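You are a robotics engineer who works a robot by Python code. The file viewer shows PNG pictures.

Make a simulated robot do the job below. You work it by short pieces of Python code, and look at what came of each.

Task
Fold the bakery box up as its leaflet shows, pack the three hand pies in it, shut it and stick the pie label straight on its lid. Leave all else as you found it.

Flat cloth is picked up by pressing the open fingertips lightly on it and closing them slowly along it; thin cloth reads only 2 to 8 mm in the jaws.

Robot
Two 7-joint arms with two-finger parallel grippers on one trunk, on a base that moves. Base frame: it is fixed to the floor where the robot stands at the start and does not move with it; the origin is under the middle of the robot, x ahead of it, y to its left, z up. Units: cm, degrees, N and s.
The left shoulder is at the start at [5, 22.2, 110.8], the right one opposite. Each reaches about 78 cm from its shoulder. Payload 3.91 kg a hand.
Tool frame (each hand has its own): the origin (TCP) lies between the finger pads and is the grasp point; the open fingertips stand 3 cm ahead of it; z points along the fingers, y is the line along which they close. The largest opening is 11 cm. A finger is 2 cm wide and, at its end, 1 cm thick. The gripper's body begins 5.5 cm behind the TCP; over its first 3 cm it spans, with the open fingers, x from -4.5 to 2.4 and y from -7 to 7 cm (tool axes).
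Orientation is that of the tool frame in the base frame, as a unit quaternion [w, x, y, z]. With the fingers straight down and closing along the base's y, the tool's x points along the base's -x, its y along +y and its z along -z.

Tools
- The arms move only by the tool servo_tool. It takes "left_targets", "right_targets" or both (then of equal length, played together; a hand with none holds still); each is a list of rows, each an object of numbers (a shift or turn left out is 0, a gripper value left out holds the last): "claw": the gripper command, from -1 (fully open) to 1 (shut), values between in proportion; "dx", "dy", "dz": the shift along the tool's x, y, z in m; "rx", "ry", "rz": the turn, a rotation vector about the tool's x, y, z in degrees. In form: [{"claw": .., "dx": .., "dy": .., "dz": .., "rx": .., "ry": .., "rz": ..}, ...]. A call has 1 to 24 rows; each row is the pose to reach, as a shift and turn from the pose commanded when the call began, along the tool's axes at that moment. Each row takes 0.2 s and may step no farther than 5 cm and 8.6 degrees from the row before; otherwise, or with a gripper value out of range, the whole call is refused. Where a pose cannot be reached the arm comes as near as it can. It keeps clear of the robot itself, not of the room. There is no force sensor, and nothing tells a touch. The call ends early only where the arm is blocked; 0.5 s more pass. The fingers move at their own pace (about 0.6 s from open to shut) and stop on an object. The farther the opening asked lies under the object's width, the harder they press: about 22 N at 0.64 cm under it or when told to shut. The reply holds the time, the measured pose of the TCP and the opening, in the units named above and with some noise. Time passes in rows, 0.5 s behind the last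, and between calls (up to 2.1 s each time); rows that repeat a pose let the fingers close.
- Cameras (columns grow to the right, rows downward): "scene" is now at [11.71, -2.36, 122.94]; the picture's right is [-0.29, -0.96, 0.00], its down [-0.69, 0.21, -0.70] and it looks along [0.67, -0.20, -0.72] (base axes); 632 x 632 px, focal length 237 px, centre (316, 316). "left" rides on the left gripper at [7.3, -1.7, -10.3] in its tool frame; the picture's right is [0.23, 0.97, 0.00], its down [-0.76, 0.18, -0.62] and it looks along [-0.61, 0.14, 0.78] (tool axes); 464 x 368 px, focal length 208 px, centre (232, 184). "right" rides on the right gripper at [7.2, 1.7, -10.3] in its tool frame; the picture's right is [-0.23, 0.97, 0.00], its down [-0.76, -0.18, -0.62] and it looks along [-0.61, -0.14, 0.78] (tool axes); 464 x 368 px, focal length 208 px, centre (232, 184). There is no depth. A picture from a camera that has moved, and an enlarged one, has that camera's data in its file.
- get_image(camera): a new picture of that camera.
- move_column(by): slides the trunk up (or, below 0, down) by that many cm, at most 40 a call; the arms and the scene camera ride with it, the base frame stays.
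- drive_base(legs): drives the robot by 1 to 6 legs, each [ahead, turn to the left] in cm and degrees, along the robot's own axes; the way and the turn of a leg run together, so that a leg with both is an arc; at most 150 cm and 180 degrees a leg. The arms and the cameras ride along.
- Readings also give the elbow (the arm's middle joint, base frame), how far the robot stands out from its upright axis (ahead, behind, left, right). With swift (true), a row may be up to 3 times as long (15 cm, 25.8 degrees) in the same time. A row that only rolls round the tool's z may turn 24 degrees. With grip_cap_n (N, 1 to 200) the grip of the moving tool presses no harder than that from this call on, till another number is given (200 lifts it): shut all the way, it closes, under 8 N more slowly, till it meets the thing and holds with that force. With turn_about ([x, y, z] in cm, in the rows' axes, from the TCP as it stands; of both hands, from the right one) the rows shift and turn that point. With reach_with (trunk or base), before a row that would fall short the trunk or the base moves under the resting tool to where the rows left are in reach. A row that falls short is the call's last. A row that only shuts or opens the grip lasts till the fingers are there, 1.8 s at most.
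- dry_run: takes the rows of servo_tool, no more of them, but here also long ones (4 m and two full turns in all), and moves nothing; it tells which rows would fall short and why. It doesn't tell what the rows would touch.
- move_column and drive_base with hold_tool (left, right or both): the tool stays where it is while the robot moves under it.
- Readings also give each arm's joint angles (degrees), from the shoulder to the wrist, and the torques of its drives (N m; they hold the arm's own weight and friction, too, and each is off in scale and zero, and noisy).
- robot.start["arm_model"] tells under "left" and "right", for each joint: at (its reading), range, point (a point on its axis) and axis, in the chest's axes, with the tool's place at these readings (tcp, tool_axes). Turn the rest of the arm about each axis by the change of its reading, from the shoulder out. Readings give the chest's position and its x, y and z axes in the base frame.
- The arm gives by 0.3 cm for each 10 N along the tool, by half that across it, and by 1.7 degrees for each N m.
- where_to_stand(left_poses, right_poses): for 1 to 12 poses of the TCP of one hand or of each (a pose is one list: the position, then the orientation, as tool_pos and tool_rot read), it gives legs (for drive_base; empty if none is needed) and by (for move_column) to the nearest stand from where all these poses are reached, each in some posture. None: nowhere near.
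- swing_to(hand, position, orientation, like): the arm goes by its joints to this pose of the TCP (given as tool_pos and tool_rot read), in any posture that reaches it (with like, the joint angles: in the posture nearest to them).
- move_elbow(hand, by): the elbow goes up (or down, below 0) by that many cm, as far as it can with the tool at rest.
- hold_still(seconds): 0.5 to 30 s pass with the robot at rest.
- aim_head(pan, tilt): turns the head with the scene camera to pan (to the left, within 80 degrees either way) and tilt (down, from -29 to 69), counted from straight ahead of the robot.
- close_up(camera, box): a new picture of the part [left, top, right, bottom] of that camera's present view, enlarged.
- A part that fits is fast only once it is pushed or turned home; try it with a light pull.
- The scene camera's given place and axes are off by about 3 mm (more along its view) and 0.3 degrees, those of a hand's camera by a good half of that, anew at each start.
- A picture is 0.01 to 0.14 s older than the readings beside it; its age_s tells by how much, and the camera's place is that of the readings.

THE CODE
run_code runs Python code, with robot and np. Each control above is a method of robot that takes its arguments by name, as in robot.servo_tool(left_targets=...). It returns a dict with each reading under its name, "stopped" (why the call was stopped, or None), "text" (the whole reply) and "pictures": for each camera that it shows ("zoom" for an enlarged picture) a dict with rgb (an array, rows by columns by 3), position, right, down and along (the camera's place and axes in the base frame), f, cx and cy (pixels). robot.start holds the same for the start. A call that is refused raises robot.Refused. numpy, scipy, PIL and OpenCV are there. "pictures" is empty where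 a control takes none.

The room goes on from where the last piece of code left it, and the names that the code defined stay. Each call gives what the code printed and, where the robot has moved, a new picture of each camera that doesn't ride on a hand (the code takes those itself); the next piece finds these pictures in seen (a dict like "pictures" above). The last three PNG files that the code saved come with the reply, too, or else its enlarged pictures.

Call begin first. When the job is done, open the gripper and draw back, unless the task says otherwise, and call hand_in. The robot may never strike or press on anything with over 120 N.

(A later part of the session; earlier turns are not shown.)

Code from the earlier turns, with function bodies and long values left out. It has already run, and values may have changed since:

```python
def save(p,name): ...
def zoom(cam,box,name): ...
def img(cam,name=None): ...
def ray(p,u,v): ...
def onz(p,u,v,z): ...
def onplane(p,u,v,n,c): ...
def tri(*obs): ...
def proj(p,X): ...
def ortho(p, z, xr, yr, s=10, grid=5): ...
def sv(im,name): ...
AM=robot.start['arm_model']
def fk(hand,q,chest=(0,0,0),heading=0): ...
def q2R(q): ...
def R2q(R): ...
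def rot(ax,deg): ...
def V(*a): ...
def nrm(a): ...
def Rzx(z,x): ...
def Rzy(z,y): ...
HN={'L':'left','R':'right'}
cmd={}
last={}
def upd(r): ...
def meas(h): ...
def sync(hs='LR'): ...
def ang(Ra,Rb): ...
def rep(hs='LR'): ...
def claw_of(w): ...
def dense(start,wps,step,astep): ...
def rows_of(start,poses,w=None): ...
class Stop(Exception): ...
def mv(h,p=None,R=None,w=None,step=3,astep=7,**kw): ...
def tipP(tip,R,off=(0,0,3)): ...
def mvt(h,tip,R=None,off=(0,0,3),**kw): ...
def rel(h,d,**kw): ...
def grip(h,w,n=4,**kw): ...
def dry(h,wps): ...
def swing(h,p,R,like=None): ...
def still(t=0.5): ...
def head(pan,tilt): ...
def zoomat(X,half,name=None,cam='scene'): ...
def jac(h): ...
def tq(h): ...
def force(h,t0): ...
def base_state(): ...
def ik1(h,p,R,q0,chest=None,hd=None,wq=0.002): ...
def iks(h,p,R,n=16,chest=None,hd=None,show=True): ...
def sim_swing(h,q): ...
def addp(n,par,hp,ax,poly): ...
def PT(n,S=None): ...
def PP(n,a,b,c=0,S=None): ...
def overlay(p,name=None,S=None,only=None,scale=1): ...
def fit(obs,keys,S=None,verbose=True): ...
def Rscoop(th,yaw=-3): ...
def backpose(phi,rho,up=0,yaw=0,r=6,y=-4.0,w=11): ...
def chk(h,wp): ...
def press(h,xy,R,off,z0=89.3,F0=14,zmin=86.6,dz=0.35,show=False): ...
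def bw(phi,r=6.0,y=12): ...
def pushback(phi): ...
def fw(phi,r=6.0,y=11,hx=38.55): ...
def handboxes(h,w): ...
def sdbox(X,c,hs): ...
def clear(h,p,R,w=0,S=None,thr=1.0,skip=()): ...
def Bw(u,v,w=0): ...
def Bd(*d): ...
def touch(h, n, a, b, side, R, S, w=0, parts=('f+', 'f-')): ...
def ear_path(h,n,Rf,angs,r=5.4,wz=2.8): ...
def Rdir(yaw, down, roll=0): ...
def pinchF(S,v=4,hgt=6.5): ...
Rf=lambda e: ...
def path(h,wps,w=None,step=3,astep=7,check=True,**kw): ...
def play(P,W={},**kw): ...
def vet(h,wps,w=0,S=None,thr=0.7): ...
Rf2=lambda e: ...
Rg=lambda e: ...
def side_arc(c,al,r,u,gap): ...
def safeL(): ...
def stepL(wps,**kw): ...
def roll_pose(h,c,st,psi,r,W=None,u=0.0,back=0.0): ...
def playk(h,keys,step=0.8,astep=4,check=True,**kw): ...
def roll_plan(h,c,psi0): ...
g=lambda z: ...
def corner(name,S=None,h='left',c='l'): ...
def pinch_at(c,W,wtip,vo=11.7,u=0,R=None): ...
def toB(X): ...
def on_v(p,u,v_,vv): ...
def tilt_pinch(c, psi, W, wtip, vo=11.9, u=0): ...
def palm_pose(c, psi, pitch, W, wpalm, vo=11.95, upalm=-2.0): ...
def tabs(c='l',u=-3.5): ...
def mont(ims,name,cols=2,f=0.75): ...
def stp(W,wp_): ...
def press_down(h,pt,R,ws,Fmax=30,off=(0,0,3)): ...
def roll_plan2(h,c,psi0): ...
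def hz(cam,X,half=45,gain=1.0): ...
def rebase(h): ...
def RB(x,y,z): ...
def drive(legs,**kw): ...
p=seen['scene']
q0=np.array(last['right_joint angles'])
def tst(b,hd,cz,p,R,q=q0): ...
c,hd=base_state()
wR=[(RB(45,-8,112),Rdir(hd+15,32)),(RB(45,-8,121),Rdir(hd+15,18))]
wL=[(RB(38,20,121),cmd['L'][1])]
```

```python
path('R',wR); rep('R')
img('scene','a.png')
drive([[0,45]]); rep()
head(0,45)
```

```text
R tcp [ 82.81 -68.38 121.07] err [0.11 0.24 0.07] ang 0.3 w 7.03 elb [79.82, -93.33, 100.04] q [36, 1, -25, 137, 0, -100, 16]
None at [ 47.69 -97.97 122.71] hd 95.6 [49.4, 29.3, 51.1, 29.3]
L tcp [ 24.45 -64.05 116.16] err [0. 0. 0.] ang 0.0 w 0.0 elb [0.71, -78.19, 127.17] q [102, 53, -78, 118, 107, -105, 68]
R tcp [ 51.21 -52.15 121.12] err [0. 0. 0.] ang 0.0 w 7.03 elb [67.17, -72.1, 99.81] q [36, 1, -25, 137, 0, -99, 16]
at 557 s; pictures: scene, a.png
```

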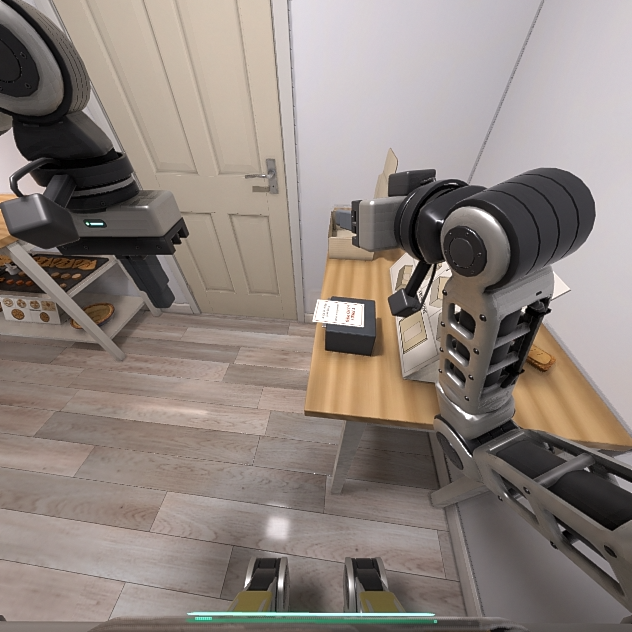

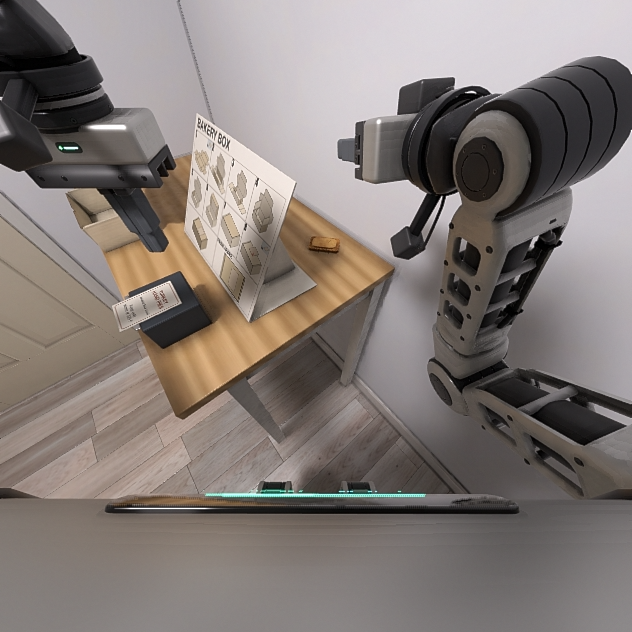

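```python
drive([[0,72.4]]); rep()
head(80,25)
```

```text
None at [ 47.7  -97.95 122.71] hd 168.3 [49.5, 29.3, 51.1, 29.3]
L tcp [   8.28 -110.14  116.  ] err [0. 0. 0.] ang 0.0 w 0.0 elb [15.02, -136.51, 127.05] q [102, 53, -78, 118, 107, -105, 68]
R tcp [  5.03 -80.82 121.07] err [0. 0. 0.] ang 0.0 w 7.03 elb [28.75, -71.76, 99.73] q [36, 1, -25, 137, 0, -99, 16]
at 562 s; pictures: scene
```

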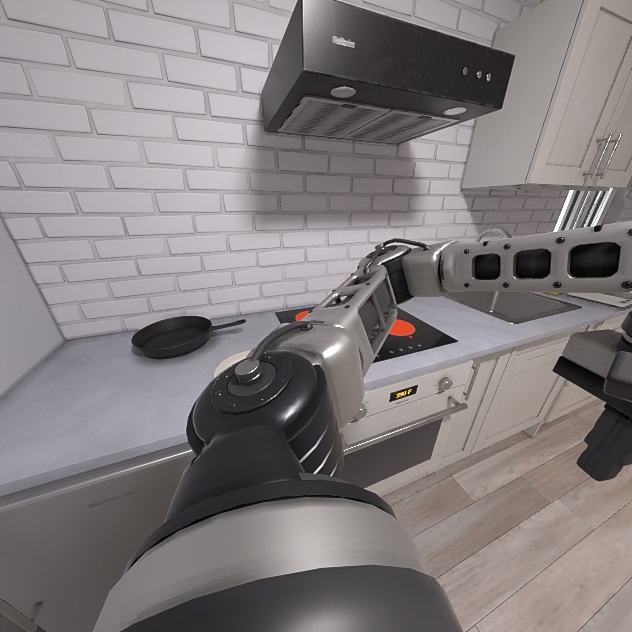

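```python
head(-60,55)
drive([[-21,0]]); rep()
img('scene','a.png')
drive([[0,-45]]); rep()
head(-25,45)
```

```text
None at [  68.03 -102.17  122.71] hd 168.1 [49.4, 29.3, 51.1, 29.3]
L tcp [  28.63 -114.24  116.1 ] err [0. 0. 0.] ang 0.0 w 0.0 elb [34.99, -140.99, 127.14] q [102, 53, -78, 118, 107, -105, 68]
R tcp [ 25.49 -84.84 120.93] err [0. 0. 0.] ang 0.0 w 7.03 elb [49.01, -76.1, 99.76] q [36, 1, -25, 137, 0, -99, 16]
None at [  68.   -102.18  122.7 ] hd 122.8 [49.5, 29.3, 51.1, 29.3]
L tcp [ 31.73 -82.7  116.18] err [0. 0. 0.] ang 0.0 w 0.0 elb [17.35, -106.26, 127.25] q [102, 53, -78, 118, 107, -105, 68]
R tcp [ 50.34 -59.73 120.96] err [0. 0. 0.] ang 0.0 w 7.03 elb [73.52, -70.4, 99.6] q [36, 1, -25, 137, 0, -99, 16]
at 571 s; pictures: scene, a.png
```

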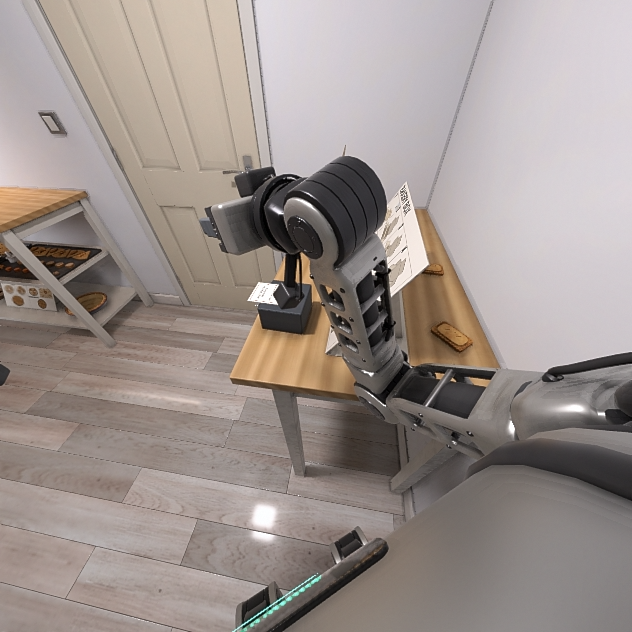

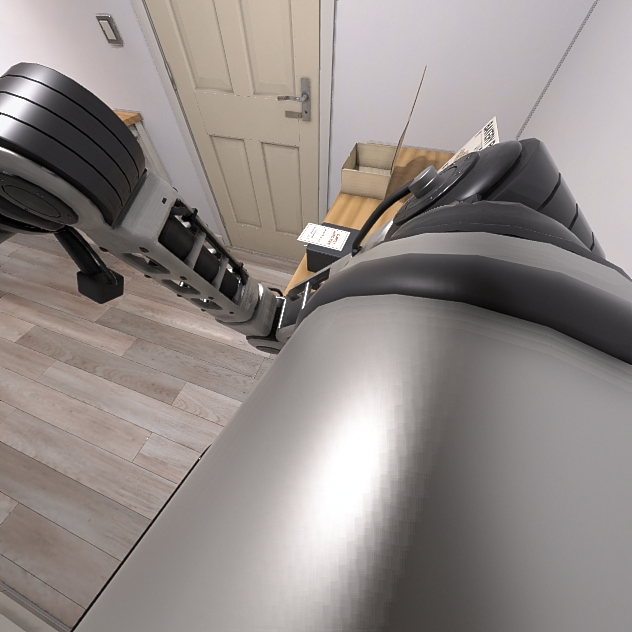

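```python
drive([[0,-31]]); rep('R')
head(-10,42)
wp=[(V(91,-57,121),Rdir(92,20)),(V(92,-50,112),Rdir(90,42)),(V(92,-44,104),Rdir(90,65))]
chk('R',wp)
```

```text
None at [  67.99 -102.17  122.7 ] hd 91.5 [49.5, 29.3, 51.1, 29.3]
R tcp [ 74.84 -56.67 120.91] err [0. 0. 0.] ang 0.0 w 7.03 elb [89.28, -77.75, 99.65] q [36, 1, -25, 137, 0, -99, 16]
every row is in reach
[  34.   12.    1.  142.   11. -106.    9.] 0.47 elb [ 96. -79. 100.] wrist [ 92. -74. 128.] cam [ 90. -69. 118.]
[  35.   12.   -1.  120.   10. -106.    8.] 0.0 elb [ 96. -78. 100.] wrist [ 92. -64. 125.] cam [ 90. -62. 114.]
[  45.   10.   -5.   89.   11. -108.    6.] 0.0 elb [ 94. -74. 103.] wrist [ 92. -52. 121.] cam [ 90. -55. 110.]
at 574 s; pictures: scene
```

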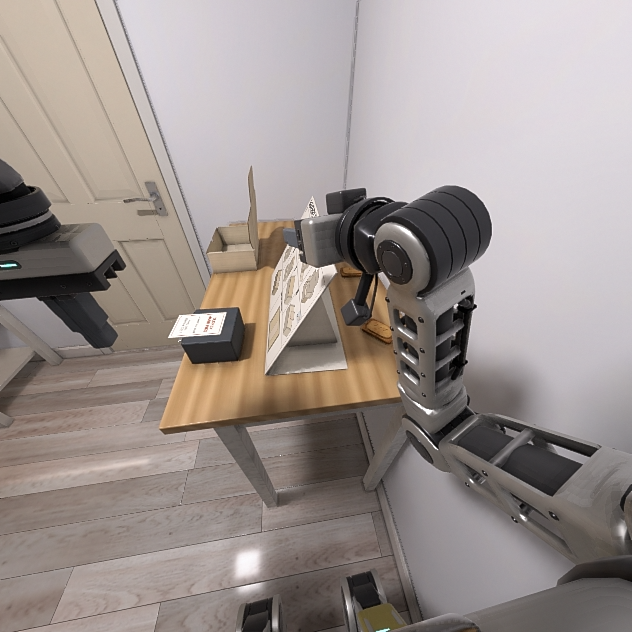

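```python
wp=[(V(80,-50,121),Rdir(98,22)),(V(87,-45,118),Rdir(92,30)),(V(89,-42,111),Rdir(90,48)),(V(90,-40,104),Rdir(90,65))]
chk('R',wp)
def mon(h,wps,xmax=94.0,**kw):
    for p,R in dense(cmd[h],wps,8,16):
        mv(h,p,R,**kw); e=np.array(last[HN[h]+'_elbow'])
        print(p.round(1),'elb',e,'chest z %.1f'%last['chest position'][2])
        if e[0]>xmax: raise Stop('elbow')
```

```text
every row is in reach
[ 42.   4. -17. 125.   1. -97.  15.] 0.0 elb [ 91. -75. 102.] wrist [ 82. -67. 128.] cam [ 80. -62. 118.]
[ 43.   9.  -9. 113.   6. -95.  12.] 0.0 elb [ 94. -75. 103.] wrist [ 88. -61. 128.] cam [ 86. -58. 117.]
[  47.    9.   -8.   97.    9. -100.   10.] 0.0 elb [ 94. -74. 104.] wrist [ 89. -55. 125.] cam [ 87. -54. 114.]
[  51.    8.   -8.   76.   11. -101.    7.] 0.0 elb [ 93. -72. 106.] wrist [ 90. -48. 121.] cam [ 88. -51. 110.]
at 574 s; pictures: scene
```

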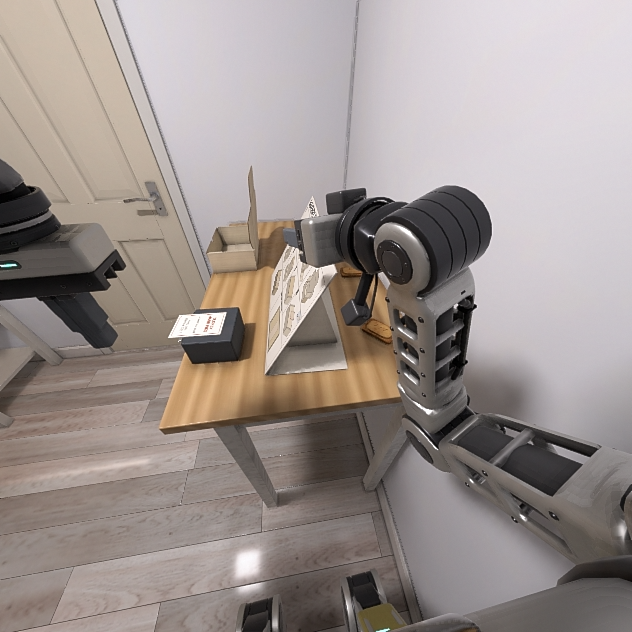

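```python
wp=[(V(82,-52,122),Rdir(98,22)),(V(87,-45,119),Rdir(94,30)),(V(89,-42,111),Rdir(90,48)),(V(90,-40,104),Rdir(90,65))]
mon('R',wp,xmax=94.8)
pr=img('right','r.png'); rep('R')
```

```text
[ 78.4 -54.3 121.5] elb [ 90.3  -76.56 100.66] chest z 122.7
[ 82. -52. 122.] elb [ 91.63 -75.78 101.93] chest z 122.7
[ 84.5 -48.5 120.5] elb [ 92.73 -74.97 102.51] chest z 122.7
[ 87. -45. 119.] elb [ 93.73 -74.55 103.17] chest z 122.7
[ 88.  -43.5 115. ] elb [ 93.75 -74.28 103.32] chest z 122.7
[ 89. -42. 111.] elb [ 93.5  -73.78 103.86] chest z 122.7
[ 89.5 -41.  107.5] elb [ 93.43 -73.56 104.5 ] chest z 122.7
[ 90. -40. 104.] elb [ 93.17 -72.44 105.96] chest z 122.7
R tcp [ 90.03 -40.14 104.01] err [ 0.03 -0.14  0.01] ang 0.5 w 7.03 elb [93.17, -72.44, 105.96] q [51, 8, -8, 76, 10, -101, 8]
at 582 s; pictures: scene, r.png
```

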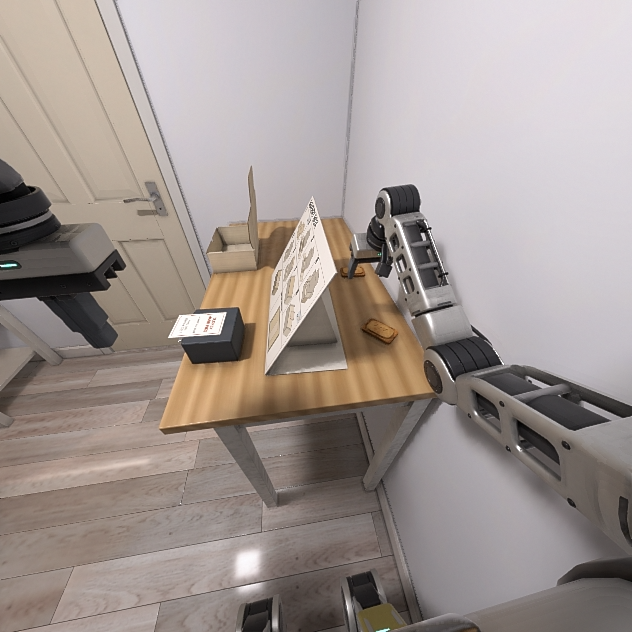

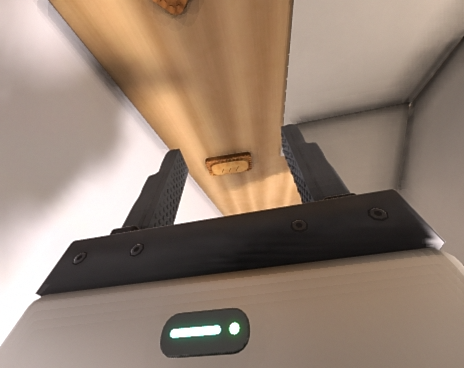

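```python
drive([[8.3,0]]); rep('R')
mon('R',[(V(90,-28,103),Rdir(90,68))],xmax=94.8)
for i in range(3):
    drive([[0,9]],hold_tool='right'); rep('R')
    if last['right_elbow'][0]>94.5: break
head(-35,42)
pr=img('right','r.png')
```

```text
None at [ 67.93 -93.94 122.63] hd 91.5 [63.9, 29.3, 51.1, 31.2]
R tcp [ 89.78 -31.84 103.93] err [0. 0. 0.] ang 0.0 w 7.03 elb [93.0, -64.2, 105.49] q [51, 8, -8, 76, 10, -101, 8]
[ 90. -28. 103.] elb [ 92.34 -61.75 109.54] chest z 122.6
None at [ 67.93 -93.96 122.63] hd 100.5 [63.5, 29.3, 51.1, 39.4]
R tcp [ 90.15 -28.09 103.02] err [0. 0. 0.] ang 0.0 w 7.03 elb [92.58, -60.09, 106.39] q [51, 16, -2, 72, 12, -101, 6]
None at [ 67.92 -93.96 122.64] hd 109.6 [58.1, 29.3, 51.2, 48.3]
R tcp [ 89.8  -28.04 103.09] err [0. 0. 0.] ang 0.0 w 7.03 elb [92.28, -58.9, 104.5] q [43, 25, 7, 82, 14, -106, 6]
None at [ 67.94 -93.96 122.63] hd 118.5 [51.2, 29.3, 51.2, 56.1]
R tcp [ 90.06 -28.06 103.02] err [0. 0. 0.] ang 0.0 w 7.03 elb [92.43, -57.96, 102.88] q [33, 32, 19, 90, 17, -110, 6]
at 592 s; pictures: scene, r.png
```

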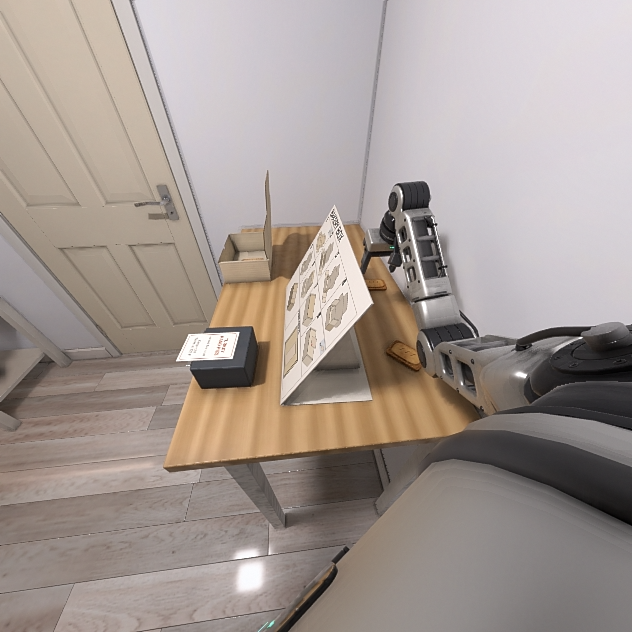

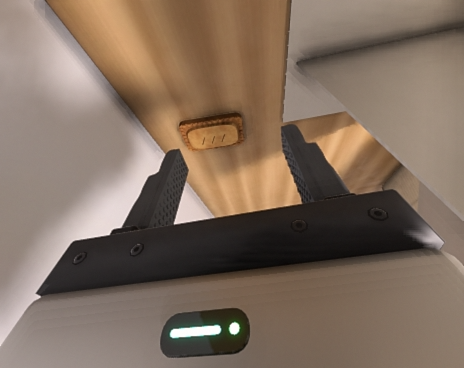

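```python
z=hz('right',V(93.5,-17.3,89),60,1.3)
a=ortho(z,89.1,(84,104),(-27,-7),25,2); 
z2=hz('right',V(98,-17.3,88),110,1.3)
b=ortho(z2,88.0,(84,104),(-27,-7),25,2)
mont([a,b],'a.png',2,1.0)
```

```text
at 592 s; pictures: a.png
```

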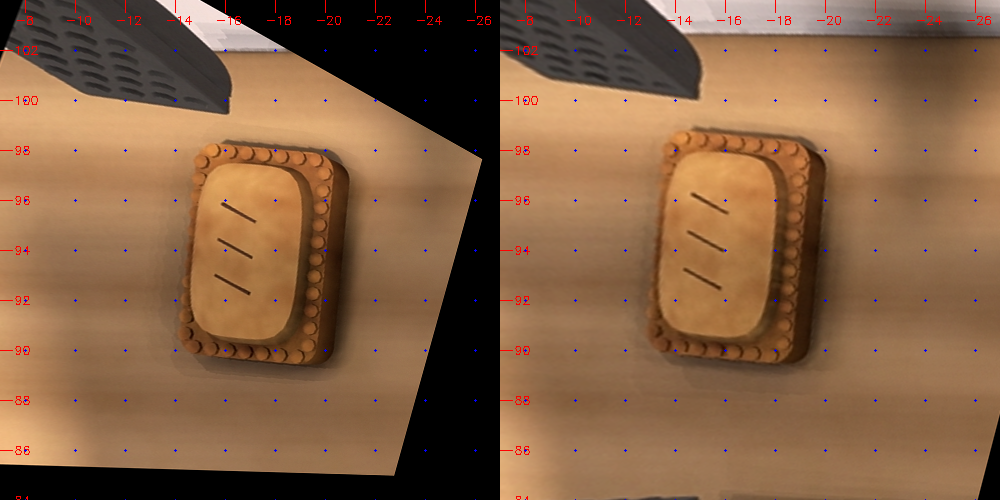

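```python
R2=Rdir(85.5,72); T2=V(93.85,-17.3,88.55)
wp=[(tipP(T2+V(-0.5,-3,8),R2),R2),(tipP(T2+V(0,-0.6,3.5),R2),R2),(tipP(T2,R2),R2)]
chk('R',wp)
grip('R',10.3)
mon('R',wp[:2],xmax=95.2); rep('R')
z=hz('right',T2,110,1.2); save(z,'r.png')
a=ortho(z,89.1,(84,104),(-27,-7),25,2); sv(a,'a.png')
```

```text
every row is in reach
[ 46.  35.  14.  60.  13. -96.   3.] 0.0 elb [ 92. -54. 107.] wrist [ 93. -27. 117.] cam [ 91. -31. 107.]
[ 51.  35.  12.  44.  11. -84.   0.] 0.0 elb [ 91. -53. 109.] wrist [ 93. -25. 113.] cam [ 91. -29. 102.]
[ 52.  34.  11.  35.  11. -76.  -1.] 0.0 elb [ 90. -53. 109.] wrist [ 93. -24. 109.] cam [ 91. -28.  99.]
[ 91.7 -24.6 101.2] elb [ 92.22 -56.12 105.  ] chest z 122.6
[ 93.3 -21.2  99.4] elb [ 91.75 -54.16 107.58] chest z 122.6
[ 93.8 -18.8  94.9] elb [ 90.62 -53.12 108.78] chest z 122.6
R tcp [ 93.79 -18.7   94.95] err [0.01 0.12 0.05] ang 0.2 w 10.35 elb [90.62, -53.12, 108.78] q [51, 35, 11, 43, 12, -84, 0]
at 596 s; pictures: scene, r.png, a.png
```

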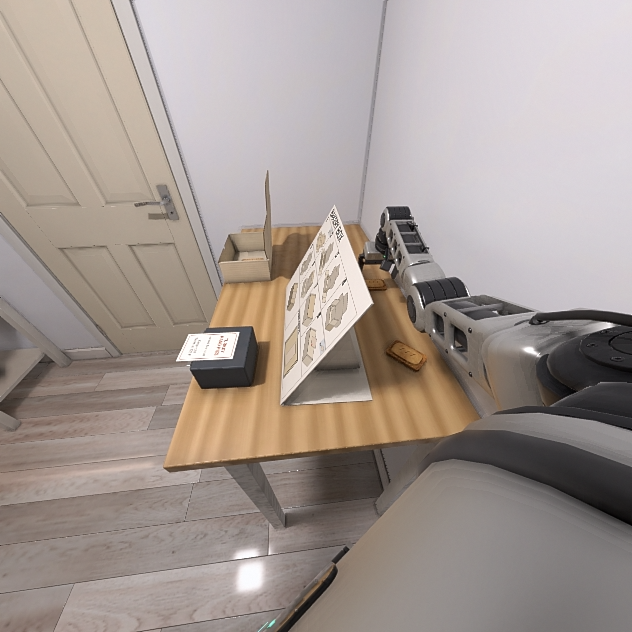

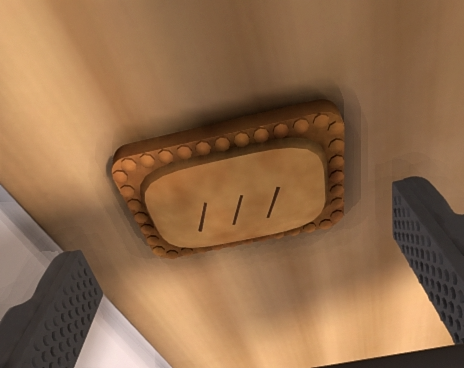

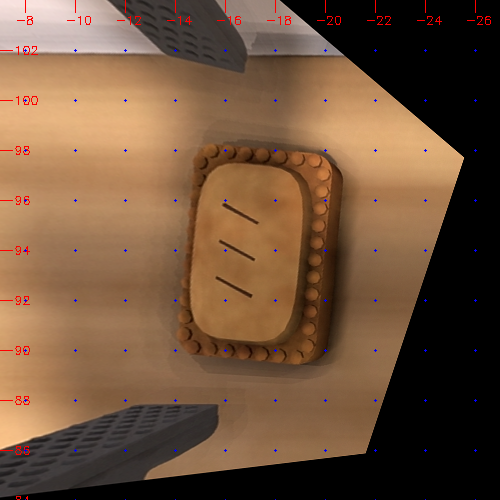

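```python
T2=V(93.8,-17.25,88.55)
mvt('R',T2+V(0,0,1),R2,step=1.2); mvt('R',T2,R2,step=0.5); rep('R')
a=hz('right',T2,110,1.2)['rgb']
grip('R',0,n=6,grip_cap_n=6); rep('R')
b=hz('right',T2,110,1.2)['rgb']
rel('R',(0,0,3),step=0.6); rep('R')
c=hz('right',T2+V(0,0,3),110,1.2)['rgb']
mont([a,b,c],'a.png',2,1)
```

```text
R tcp [ 93.79 -18.22  91.51] err [ 0.06 -0.05  0.11] ang 0.4 w 10.35 elb [90.42, -52.79, 109.42] q [52, 35, 11, 35, 12, -76, -1]
R tcp [ 93.77 -18.22  91.51] err [ 0.04 -0.05  0.11] ang 0.4 w 8.58 elb [90.24, -52.66, 109.72] q [52, 35, 11, 35, 12, -76, -1]
R tcp [ 93.75 -18.2   94.36] err [ 0.02 -0.03 -0.04] ang 0.4 w 8.58 elb [90.59, -52.57, 109.82] q [53, 35, 11, 39, 12, -81, 0]
at 602 s; pictures: scene, a.png
```

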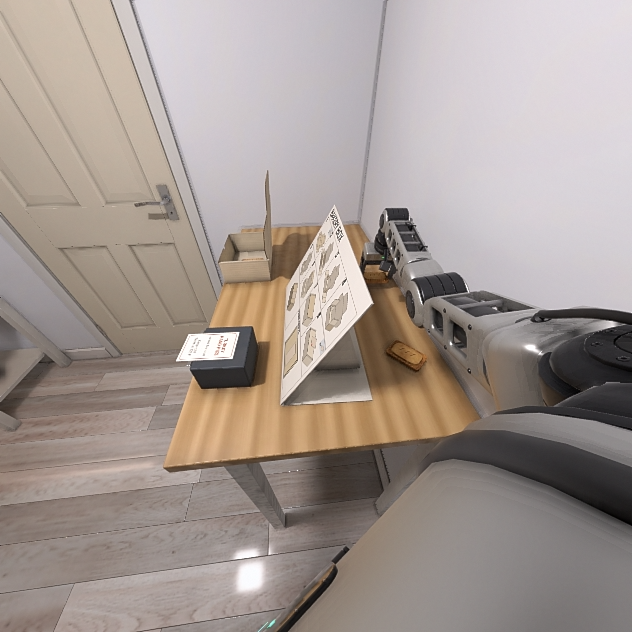

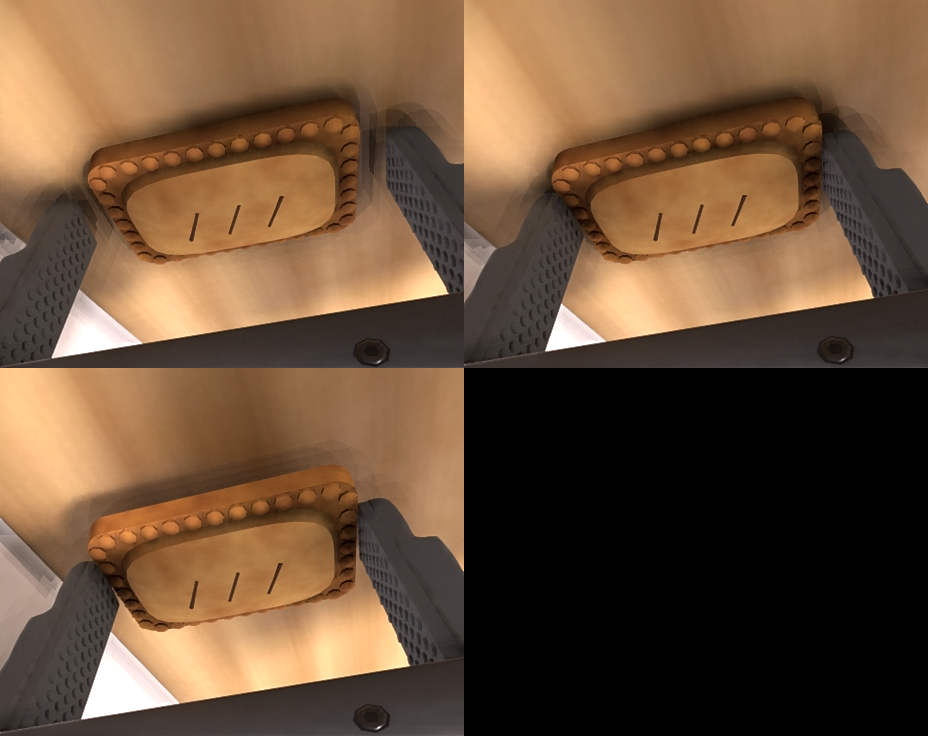

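```python
RP=cmd['R'][1]
q=np.array(last['right_joint angles'])
Rp=Rdir(90,72)
q=tst((68,-94),118.5,122.6,V(92,-27,95),Rp,q)
q=tst((68,-94),105,122.6,V(92,-27,95),Rp,q)
q=tst((68,-94),91,122.6,V(92,-29,95),Rp,q)
q=tst((68,-94),91,122.6,V(91,-36,95),Rp,q)
q=tst((68,-94),91,122.6,V(91,-46,95),Rp,q)
for x in (91,80,70,60,52):
    q=tst((68,-112),91,122.6,V(x,-63.5,95),Rp,q)
for x in (91,80,70,60,52):
    q=tst((68,-112),105,122.6,V(x,-63.5,95),Rp,q)
```

```text
(68, -94) 118.5 122.6 [ 29.  31.  20.  79.  16. -99.   2.] e 0.00 elb [ 93. -59. 101.] wr [ 92. -33. 113.]
(68, -94) 105 122.6 [ 45.  19.   5.  65.  10. -94.   1.] e 0.00 elb [ 92. -60. 104.] wr [ 92. -33. 113.]
(68, -94) 91 122.6 [ 55.   5.  -4.  51.   6. -88.   1.] e 0.00 elb [ 92. -63. 107.] wr [ 92. -35. 113.]
(68, -94) 91 122.6 [  40.    6.   -4.   79.    6. -100.    4.] e 0.00 elb [ 93. -68. 101.] wr [ 91. -42. 113.]
(68, -94) 91 122.6 [  23.    7.   -2.  107.    7. -112.    5.] e 0.00 elb [ 93. -75.  96.] wr [ 91. -52. 113.]
(68, -112) 91 122.6 [  24.    7.   -2.  106.    7. -111.    5.] e 0.00 elb [ 93. -93.  96.] wr [ 91. -69. 113.]
(68, -112) 91 122.6 [  26.   -4.  -15.  103.   -2. -111.   15.] e 0.00 elb [ 87. -92.  97.] wr [ 80. -69. 113.]
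(68, -112) 91 122.6 [  29.  -14.  -23.   92.   -9. -108.   24.] e 0.00 elb [ 82. -91.  98.] wr [ 70. -69. 113.]
(68, -112) 91 122.6 [  37.  -21.  -34.   75.   -6. -103.   39.] e 0.00 elb [ 78. -89. 102.] wr [ 60. -69. 113.]
(68, -112) 91 122.6 [ 60. -21. -64.  53.  29. -91.  64.] e 0.01 elb [ 77. -83. 110.] wr [ 52. -69. 113.]
(68, -112) 105 122.6 [ 44.  75. -58. 118.  59. -74.  59.] e 0.00 elb [114. -87. 117.] wr [ 91. -69. 113.]
(68, -112) 105 122.6 [ 51.  54. -62. 116.  51. -89.  70.] e 0.00 elb [106. -81. 111.] wr [ 80. -69. 113.]
(68, -112) 105 122.6 [ 56.  35. -67. 107.  47. -96.  77.] e 0.00 elb [ 98. -77. 109.] wr [ 70. -69. 113.]
(68, -112) 105 122.6 [ 60.  17. -70.  92.  44. -97.  79.] e 0.00 elb [ 88. -75. 109.] wr [ 60. -69. 113.]
(68, -112) 105 122.6 [ 64.   1. -72.  74.  42. -95.  79.] e 0.00 elb [ 80. -76. 110.] wr [ 52. -69. 113.]
at 602 s; pictures: none, as the robot has not moved
```

```python
mon('R',[(V(91.5,-27,96),Rp)],xmax=95.2,step=1.5,astep=3)
for i in range(3):
    drive([[0,-9.3]],hold_tool='right'); rep('R')
    if last['right_elbow'][0]>95: raise Stop('elbow')
mon('R',[(V(90.5,-37,96),Rp)],xmax=95.2,step=1.5,astep=3)
head(-10,42)
drive([[-19,0]]); rep('R')
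z=hz('right',meas('R')[0]+V(0,1,-3),110,1.2); save(z,'r.png')
```

```text
[ 92.6 -22.6  95.2] elb [ 91.79 -56.1  104.49] chest z 122.6
[ 91.5 -27.   96. ] elb [ 92.74 -59.19 101.75] chest z 122.6
None at [ 67.92 -93.95 122.63] hd 109.2 [58.9, 29.3, 51.2, 50.0]
R tcp [ 91.35 -27.02  96.02] err [0. 0. 0.] ang 0.0 w 8.58 elb [92.31, -59.66, 103.68] q [41, 25, 6, 71, 14, -97, 4]
None at [ 67.94 -93.94 122.63] hd 100.1 [64.6, 29.3, 51.2, 40.6]
R tcp [ 91.11 -26.89  95.98] err [0. 0. 0.] ang 0.0 w 8.58 elb [92.36, -60.65, 106.25] q [51, 16, -2, 58, 11, -92, 3]
None at [ 67.93 -93.95 122.63] hd 90.8 [69.2, 29.3, 51.2, 30.0]
R tcp [ 91.1  -26.88  95.93] err [0. 0. 0.] ang 0.0 w 8.58 elb [91.98, -61.49, 110.73] q [62, 5, -8, 39, 9, -82, 2]
[ 90.8 -31.9  96. ] elb [ 92.92 -65.1  104.5 ] chest z 122.6
[ 90.5 -37.   96. ] elb [ 93.46 -68.56 100.97] chest z 122.6
None at [  68.12 -112.7   122.81] hd 90.8 [59.2, 29.3, 51.2, 31.2]
R tcp [ 90.71 -55.63  96.  ] err [0. 0. 0.] ang 0.0 w 8.58 elb [93.64, -87.22, 101.08] q [39, 8, -7, 82, 10, -102, 7]
at 617 s; pictures: scene, r.png
```

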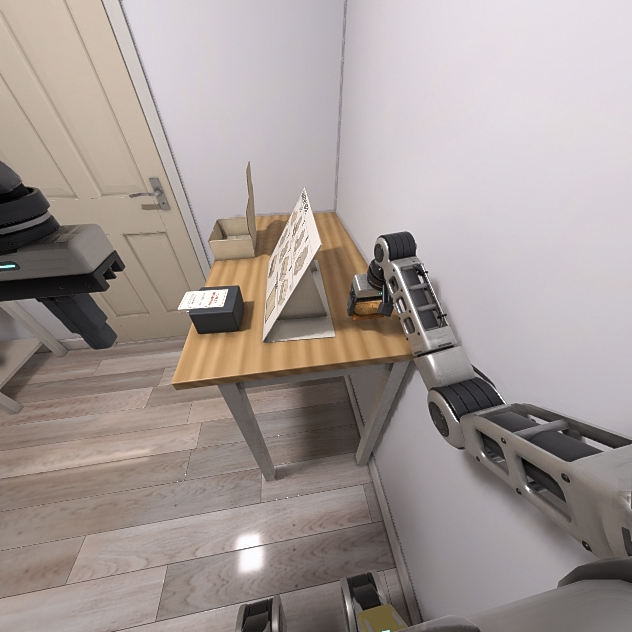

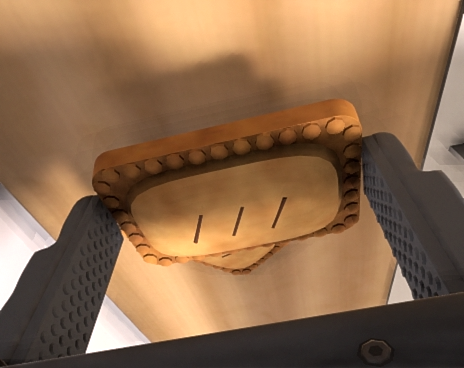

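```python
z=zoom('scene',[160,230,420,420],'b.png')
sv(ortho(z,88,(38,100),(-72,-35),14,5),'a.png')
print(onplane if False else '', tri((z,*proj(z,V(76.8,-57.8,115))),(seen['scene'],*proj(seen['scene'],V(76.8,-57.8,115)))) if False else proj(seen['scene'],V(76.8,-57.8,115)))
```

```text
[318.11 244.47]
at 617 s; pictures: b.png, a.png
```

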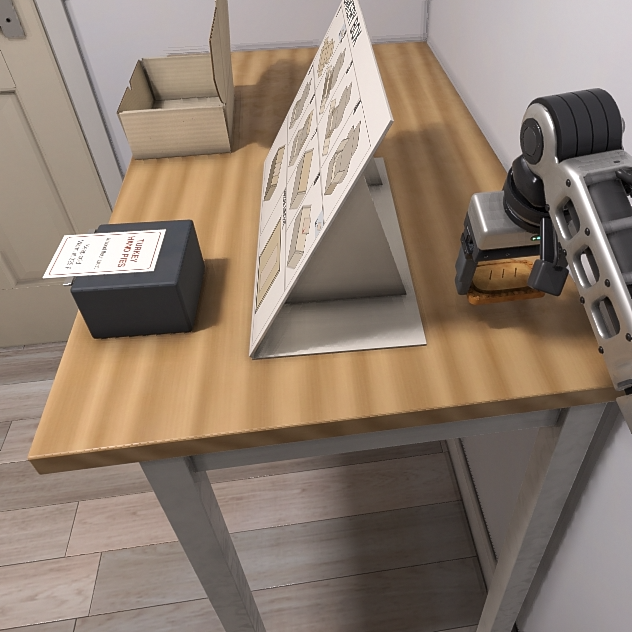

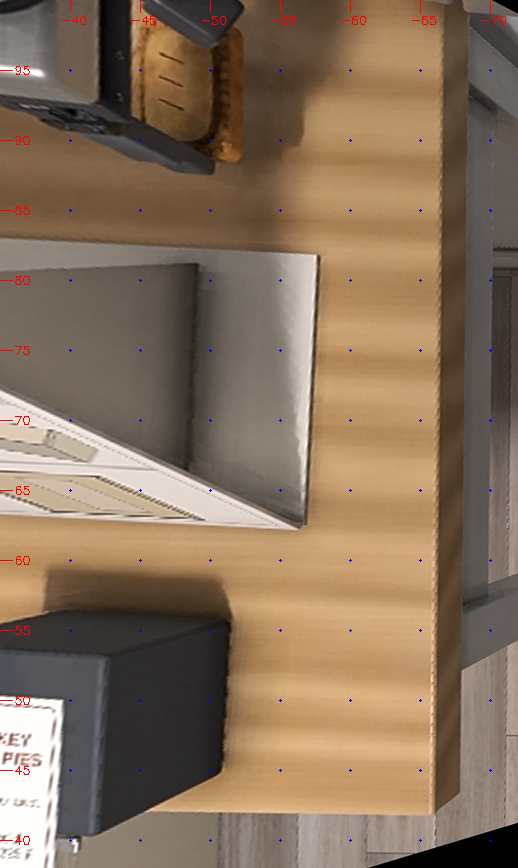

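```python
mon('R',[(V(89.5,-64,95),Rp),(V(74,-64,95),Rp)],xmax=95.2,step=1.5,astep=3)
img('scene','a.png')
drive([[0,10]],hold_tool='right'); rep('R')
mon('R',[(V(56,-64,95),Rp)],xmax=95.2,step=1.5,astep=3)
head(5,42)
T=V(52,-59.5,88.6)
chk('R',[(tipP(T+V(0,0,2),Rp),Rp),(tipP(T,Rp),Rp)])
z=hz('right',meas('R')[0]+V(0,1,-3),150,1.2); save(z,'r.png')
```

```text
[ 90.1 -59.8  95.5] elb [ 94.02 -90.58  98.75] chest z 122.8
[ 89.5 -64.   95. ] elb [ 94.11 -92.88  96.85] chest z 122.8
[ 81.8 -64.   95. ] elb [ 89.8  -92.35  97.07] chest z 122.8
[ 74. -64.  95.] elb [ 85.27 -91.69  98.11] chest z 122.8
None at [  68.12 -112.68  122.8 ] hd 100.9 [49.5, 29.3, 51.2, 29.3]
R tcp [ 73.94 -63.91  94.95] err [0. 0. 0.] ang 0.0 w 8.58 elb [85.3, -90.33, 96.34] q [24, -1, -16, 106, -3, -113, 24]
[ 68.  -63.9  95. ] elb [ 81.94 -89.96  97.48] chest z 122.8
[ 62. -64.  95.] elb [ 78.26 -89.5   98.89] chest z 122.8
[ 56. -64.  95.] elb [ 77.06 -86.34 101.99] chest z 122.8
every row is in reach
[ 49. -20. -34.  55.   0. -94.  49.] 0.0 elb [ 74. -84. 106.] wrist [ 52. -66. 112.] cam [ 50. -70. 101.]
[ 48. -20. -35.  53.   0. -91.  50.] 0.0 elb [ 74. -85. 105.] wrist [ 52. -66. 110.] cam [ 50. -70.  99.]
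at 630 s; pictures: scene, a.png, r.png
```

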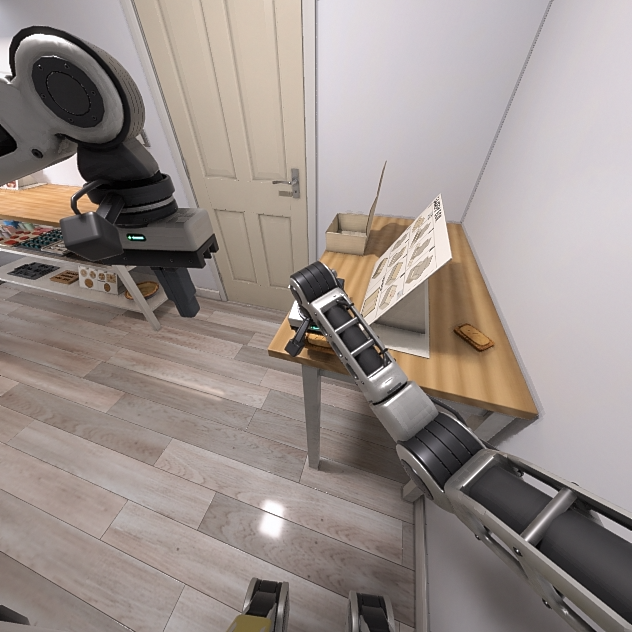

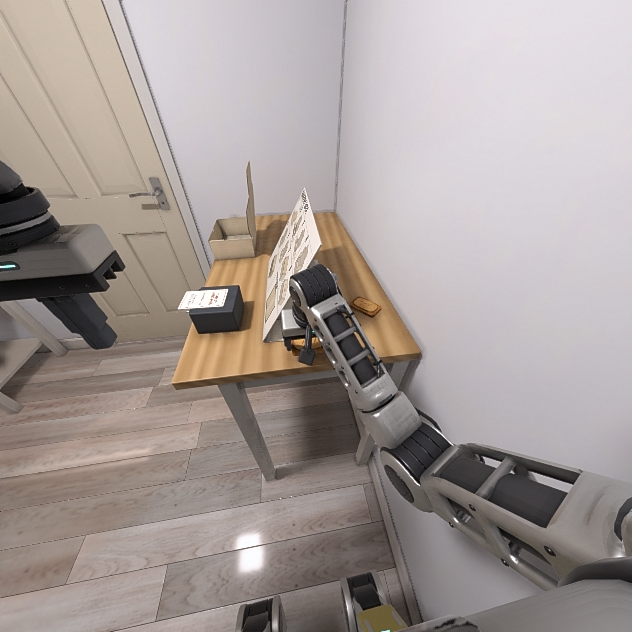

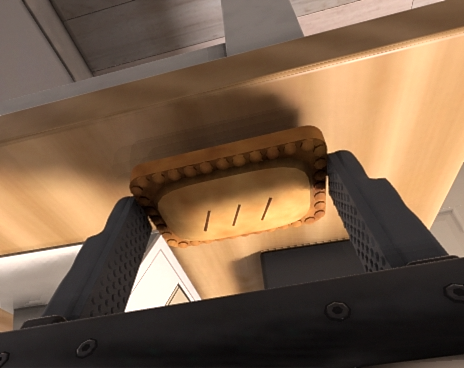

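```python
mvt('R',T+V(0,0,2),Rp,step=1.2); mvt('R',T+V(0,0,0.6),Rp,step=0.5); mvt('R',T+V(0,0,0.02),Rp,step=0.25); rep('R')
grip('R',10.3); 
rel('R',(0,-0.8,3),step=1); rel('R',(2,-4,4),step=2); rep('R')
z=hz('right',T,110,1.2); sv(ortho(z,89.1,(42,62),(-70,-50),25,2),'a.png')
```

```text
R tcp [ 51.9  -60.6   91.47] err [-0.1  -0.17 -0.  ] ang 0.2 w 8.58 elb [74.7, -83.92, 105.83] q [50, -17, -40, 53, 6, -90, 53]
R tcp [ 53.89 -65.34  98.37] err [-0.11 -0.11 -0.1 ] ang 0.3 w 10.26 elb [77.39, -83.2, 104.56] q [48, -12, -45, 77, 11, -109, 58]
at 637 s; pictures: scene, a.png
```

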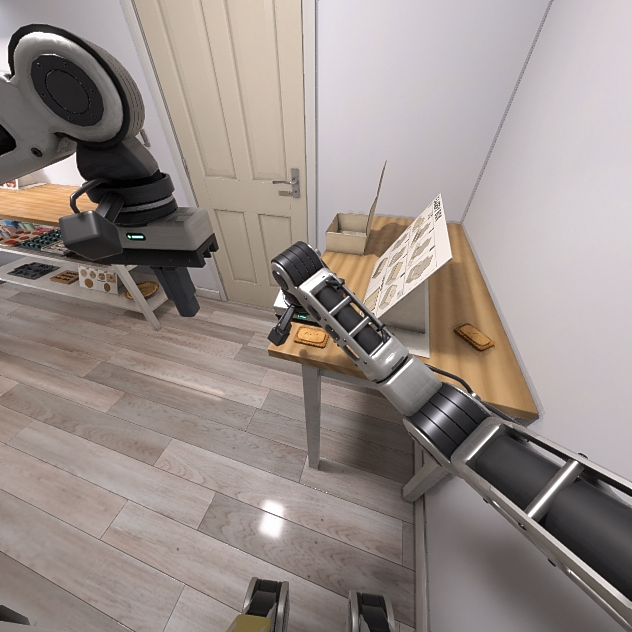

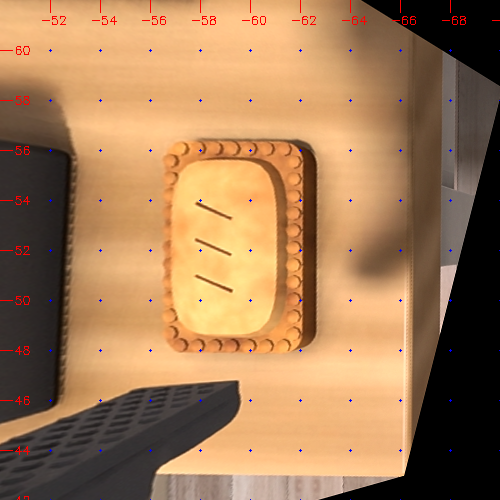

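```python
mon('R',[(V(60,-65.5,97),Rdir(88,68)),(V(74,-65.5,97),Rdir(84,66))],xmax=95.2)
drive([[0,-11]],hold_tool='right'); rep('R')
mon('R',[(V(88,-65,97),Rdir(80,66)),(V(90,-58,98),Rdir(60,72))],xmax=95.2)
head(-15,42)
drive([[7,0]]); rep('R')
z=hz('right',V(93.2,-47,89),110,1.2); save(z,'r.png'); sv(ortho(z,89.1,(84,104),(-57,-37),25,2),'a.png')
```

```text
[ 60.  -65.5  97. ] elb [ 83.08 -84.04 100.61] chest z 122.6
[ 67.  -65.5  97. ] elb [ 88.34 -84.59  99.6 ] chest z 122.6
[ 74.  -65.5  97. ] elb [ 93.78 -86.36  98.78] chest z 122.8
None at [  68.14 -112.84  122.76] hd 90.2 [49.7, 29.3, 51.2, 30.8]
R tcp [ 73.69 -65.77  96.92] err [0. 0. 0.] ang 0.0 w 10.26 elb [92.82, -88.7, 99.91] q [37, 7, -43, 104, 13, -110, 51]
STOPPED stopped in row 3 (right hand): the arm was blocked; the commanded pose is now the measured one ['stopped in row 3 (right hand): the arm was blocked; the commanded pose is now the measured one']
R tcp [ 78.   -65.62  97.48] err [-2.84 -0.24  0.52] ang 1.9 w 10.26 elb [95.1, -89.99, 99.13] q [33, 11, -35, 109, 14, -110, 45]
Traceback (most recent call last):
  File "code137", line 5, in mon
    mv(h,p,R,**kw); e=np.array(last[HN[h]+'_elbow'])
    ~~^^^^^^^^^^^^
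  File "code13", line 62, in mv
    def mv(h,p=None,R=None,w=None,step=3,astep=7,**kw): return path(h,[(p,R)],w,step,astep,**kw)
                                                               ~~~~^^^^^^^^^^^^^^^^^^^^^^^^^^^^^
  File "code68", line 8, in path
    return play({h:P},{h:w},**kw)
  File "code68", line 17, in play
    print('STOPPED',r['stopped'],[l for l in r['text'].split('\n') if 'reach' in l or 'block' in l]); rep(P.keys()); sync(P.keys()); raise Stop(r['stopped'])
                                                                                                                                     ^^^^^^^^^^^^^^^^^^^^^^^^
Stop: stopped in row 3 (right hand): the arm was blocked; the commanded pose is now the measured one
at 645 s; pictures: scene
```

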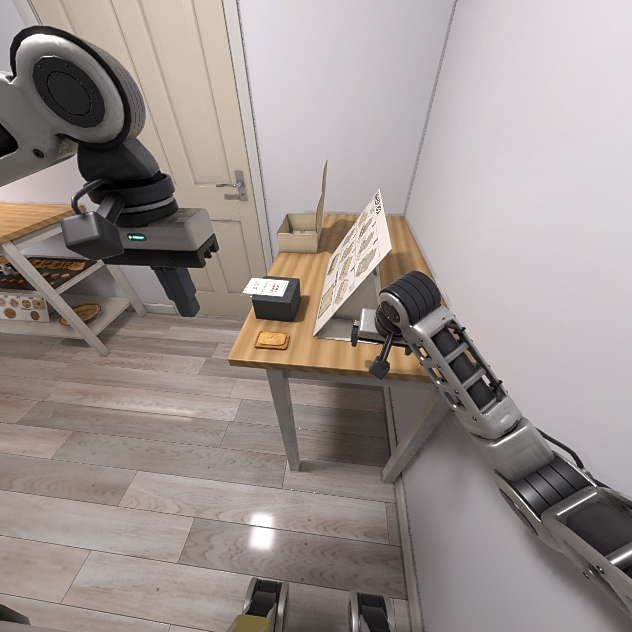

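```python
print(last['text'])
mv('R',V(74,-65.5,97),Rdir(84,66),step=1.5); rep('R')
r=upd(robot.move_elbow(hand='right',by=-6)); print(r['stopped']); rep('R'); print(last['stands out'])
```

```text
time_s: 644.8
left_tool_pos: [47.86, -76.83, 116.1]
left_tool_rot: [0.0, 0.711, -0.703, 0.001]
left_gripper_width: 0.0
left_joint angles: [99.8, 53.0, -75.9, 118.2, 106.2, -106.3, 68.8]
left_joint torques: [9.5, -1.43, 5.28, -1.46, 0.05, 0.18, -0.03]
left_elbow: [22.94, -88.67, 126.18]
right_tool_pos: [78.0, -65.62, 97.48]
right_tool_rot: [0.151, -0.651, 0.73, 0.145]
right_gripper_width: 10.26
right_joint angles: [33.2, 11.2, -35.4, 108.7, 13.5, -110.3, 45.4]
right_joint torques: [10.2, -1.43, 2.57, 4.23, -0.24, 0.25, 0.03]
right_elbow: [95.1, -89.99, 99.13]
right joints allow a turn about the tool's z of: [80.0, -260.0]
trunk travel left (down, up): [-46.9, 1.3]
robot x, y, heading: [68.37, -112.78, 89.9]
stands out: [49.8, 29.3, 51.2, 33.2]
chest position: [67.94, -112.77, 122.65]
chest axes: [[-0.0052, 1.0, 0.0002], [-1.0, -0.0052, 0.0001], [0.0001, -0.0002, 1.0]]
head pan, tilt: [5.0, 42.0]
stopped in row 3 (right hand): the arm was blocked; the commanded pose is now the measured one
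R tcp [ 73.99 -65.53  97.14] err [-0.01 -0.03  0.14] ang 0.5 w 10.26 elb [91.99, -89.36, 99.27] q [35, 6, -40, 104, 10, -110, 48]
None
R tcp [ 73.95 -65.58  97.05] err [-0.05 -0.08  0.05] ang 0.2 w 10.26 elb [87.92, -91.37, 97.61] q [29, -2, -32, 104, -1, -111, 38]
[49.8, 29.3, 51.2, 29.3]
at 647 s; pictures: scene
```

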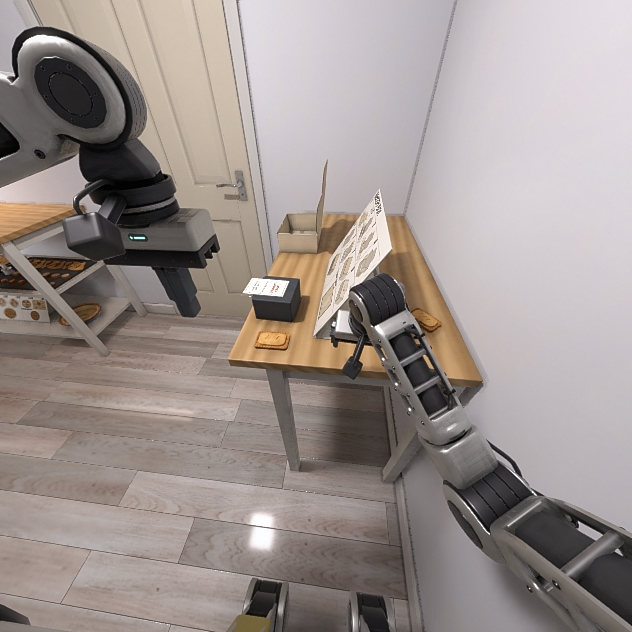

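```python
def mon2(wps,xlow=92.0,xmax=94.2,seg=3.0,aseg=7,**kw):
    for p,R in dense(cmd['R'],wps,seg,aseg):
        mv('R',p,R,step=1.5,astep=4,**kw); e=np.array(last['right_elbow'])
        if e[0]>xlow:
            r=upd(robot.move_elbow(hand='right',by=-3))
            if r['stopped']: print('elbow:',r['stopped'])
        e2=np.array(last['right_elbow']); print(p.round(1),'elb',e,'->',e2,'q6 %.0f'%last['right_joint angles'][5],'out',last['stands out'][3])
        if e2[0]>xmax: raise Stop('elbow')
mon2([(V(87,-65,97),Rdir(80,66)),(V(89,-58,98),Rdir(60,72))])
head(-15,42)
drive([[7,0]]); rep('R')
z=hz('right',V(93.2,-47,89),110,1.2); save(z,'r.png'); sv(ortho(z,89.1,(84,104),(-57,-37),25,2),'a.png')
```

```text
[ 76.6 -65.4  97. ] elb [ 89.86 -91.71  97.4 ] -> [ 89.86 -91.71  97.4 ] q6 -111 out 29.3
[ 79.2 -65.3  97. ] elb [ 91.22 -92.15  97.16] -> [ 91.22 -92.15  97.16] q6 -111 out 29.3
[ 81.8 -65.2  97. ] elb [ 92.73 -92.71  96.79] -> [ 90.11 -93.46  96.43] q6 -111 out 29.3
[ 84.4 -65.1  97. ] elb [ 91.29 -93.32  96.29] -> [ 91.29 -93.32  96.29] q6 -111 out 29.3
[ 87. -65.  97.] elb [ 92.96 -93.81  96.34] -> [ 92.96 -93.81  96.34] q6 -111 out 30.3
[ 87.7 -62.7  97.3] elb [ 92.05 -91.66  97.64] -> [ 92.07 -91.91  97.72] q6 -112 out 29.3
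[ 88.3 -60.3  97.7] elb [ 91.38 -89.36  99.07] -> [ 91.38 -89.36  99.07] q6 -112 out 29.3
[ 89. -58.  98.] elb [ 90.29 -87.13 101.25] -> [ 90.29 -87.13 101.25] q6 -111 out 29.3
None at [  67.91 -105.82  122.88] hd 90.3 [59.4, 29.3, 51.2, 29.3]
R tcp [ 88.97 -50.92  97.97] err [0. 0. 0.] ang 0.0 w 10.26 elb [90.54, -80.36, 101.01] q [39, 1, -9, 87, -5, -111, 35]
at 658 s; pictures: scene, r.png, a.png
```

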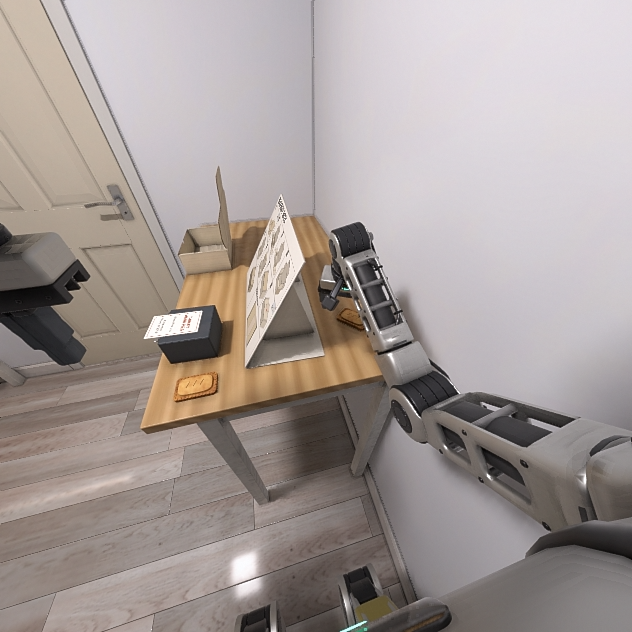

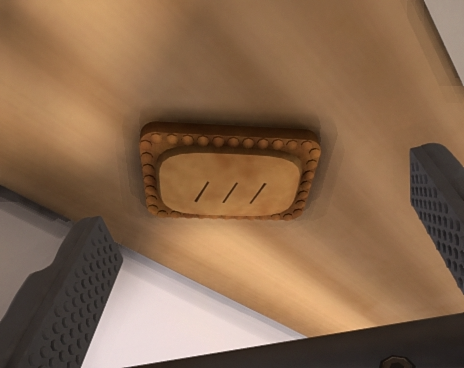

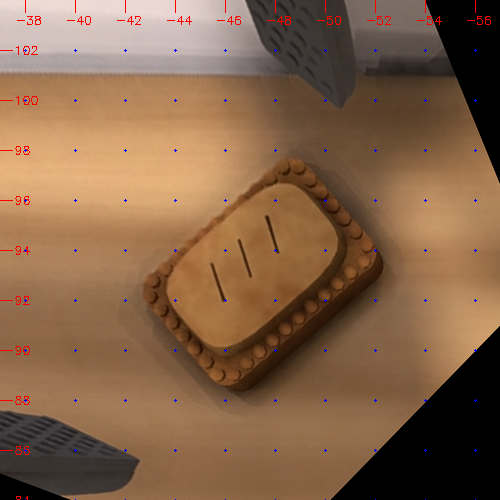

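```python
R3=Rdir(41.7,88); T3=V(93.1,-47.3,88.35)
wp=[(tipP(T3+V(0,0,4),R3),R3),(tipP(T3,R3),R3)]
chk('R',wp)
grip('R',10.0)
mon2(wp[:1],xlow=93,seg=2,aseg=5)
rep('R'); print(last['stands out'])
z=hz('right',T3,130,1.2); save(z,'r.png'); sv(ortho(z,89.1,(84,104),(-57,-37),25,2),'a.png')
```

```text
every row is in reach
[  53.    2.    2.   56.   -1. -108.   45.] 0.0 elb [ 91. -76. 107.] wrist [ 93. -48. 114.] cam [ 86. -51. 105.]
[  51.    2.    2.   52.   -1. -102.   46.] 0.0 elb [ 91. -76. 106.] wrist [ 93. -48. 110.] cam [ 86. -51. 101.]
[ 89.8 -50.2  97.4] elb [ 90.29 -79.35 102.3 ] -> [ 90.29 -79.35 102.3 ] q6 -111 out 29.3
[ 90.6 -49.5  96.9] elb [ 90.46 -78.41 102.79] -> [ 90.46 -78.41 102.79] q6 -111 out 29.3
[ 91.4 -48.8  96.4] elb [ 90.55 -77.67 103.8 ] -> [ 90.55 -77.67 103.8 ] q6 -110 out 29.3
[ 92.2 -48.1  95.9] elb [ 90.6  -76.57 104.67] -> [ 90.6  -76.57 104.67] q6 -110 out 29.9
[ 93.  -47.4  95.3] elb [ 91.07 -75.69 106.38] -> [ 91.07 -75.69 106.38] q6 -108 out 30.7
R tcp [ 93.01 -47.44  95.5 ] err [-0.01 -0.07  0.15] ang 0.4 w 9.96 elb [91.07, -75.69, 106.38] q [53, 2, 2, 57, -3, -108, 45]
[63.8, 29.3, 51.2, 30.7]
at 663 s; pictures: scene, r.png, a.png
```

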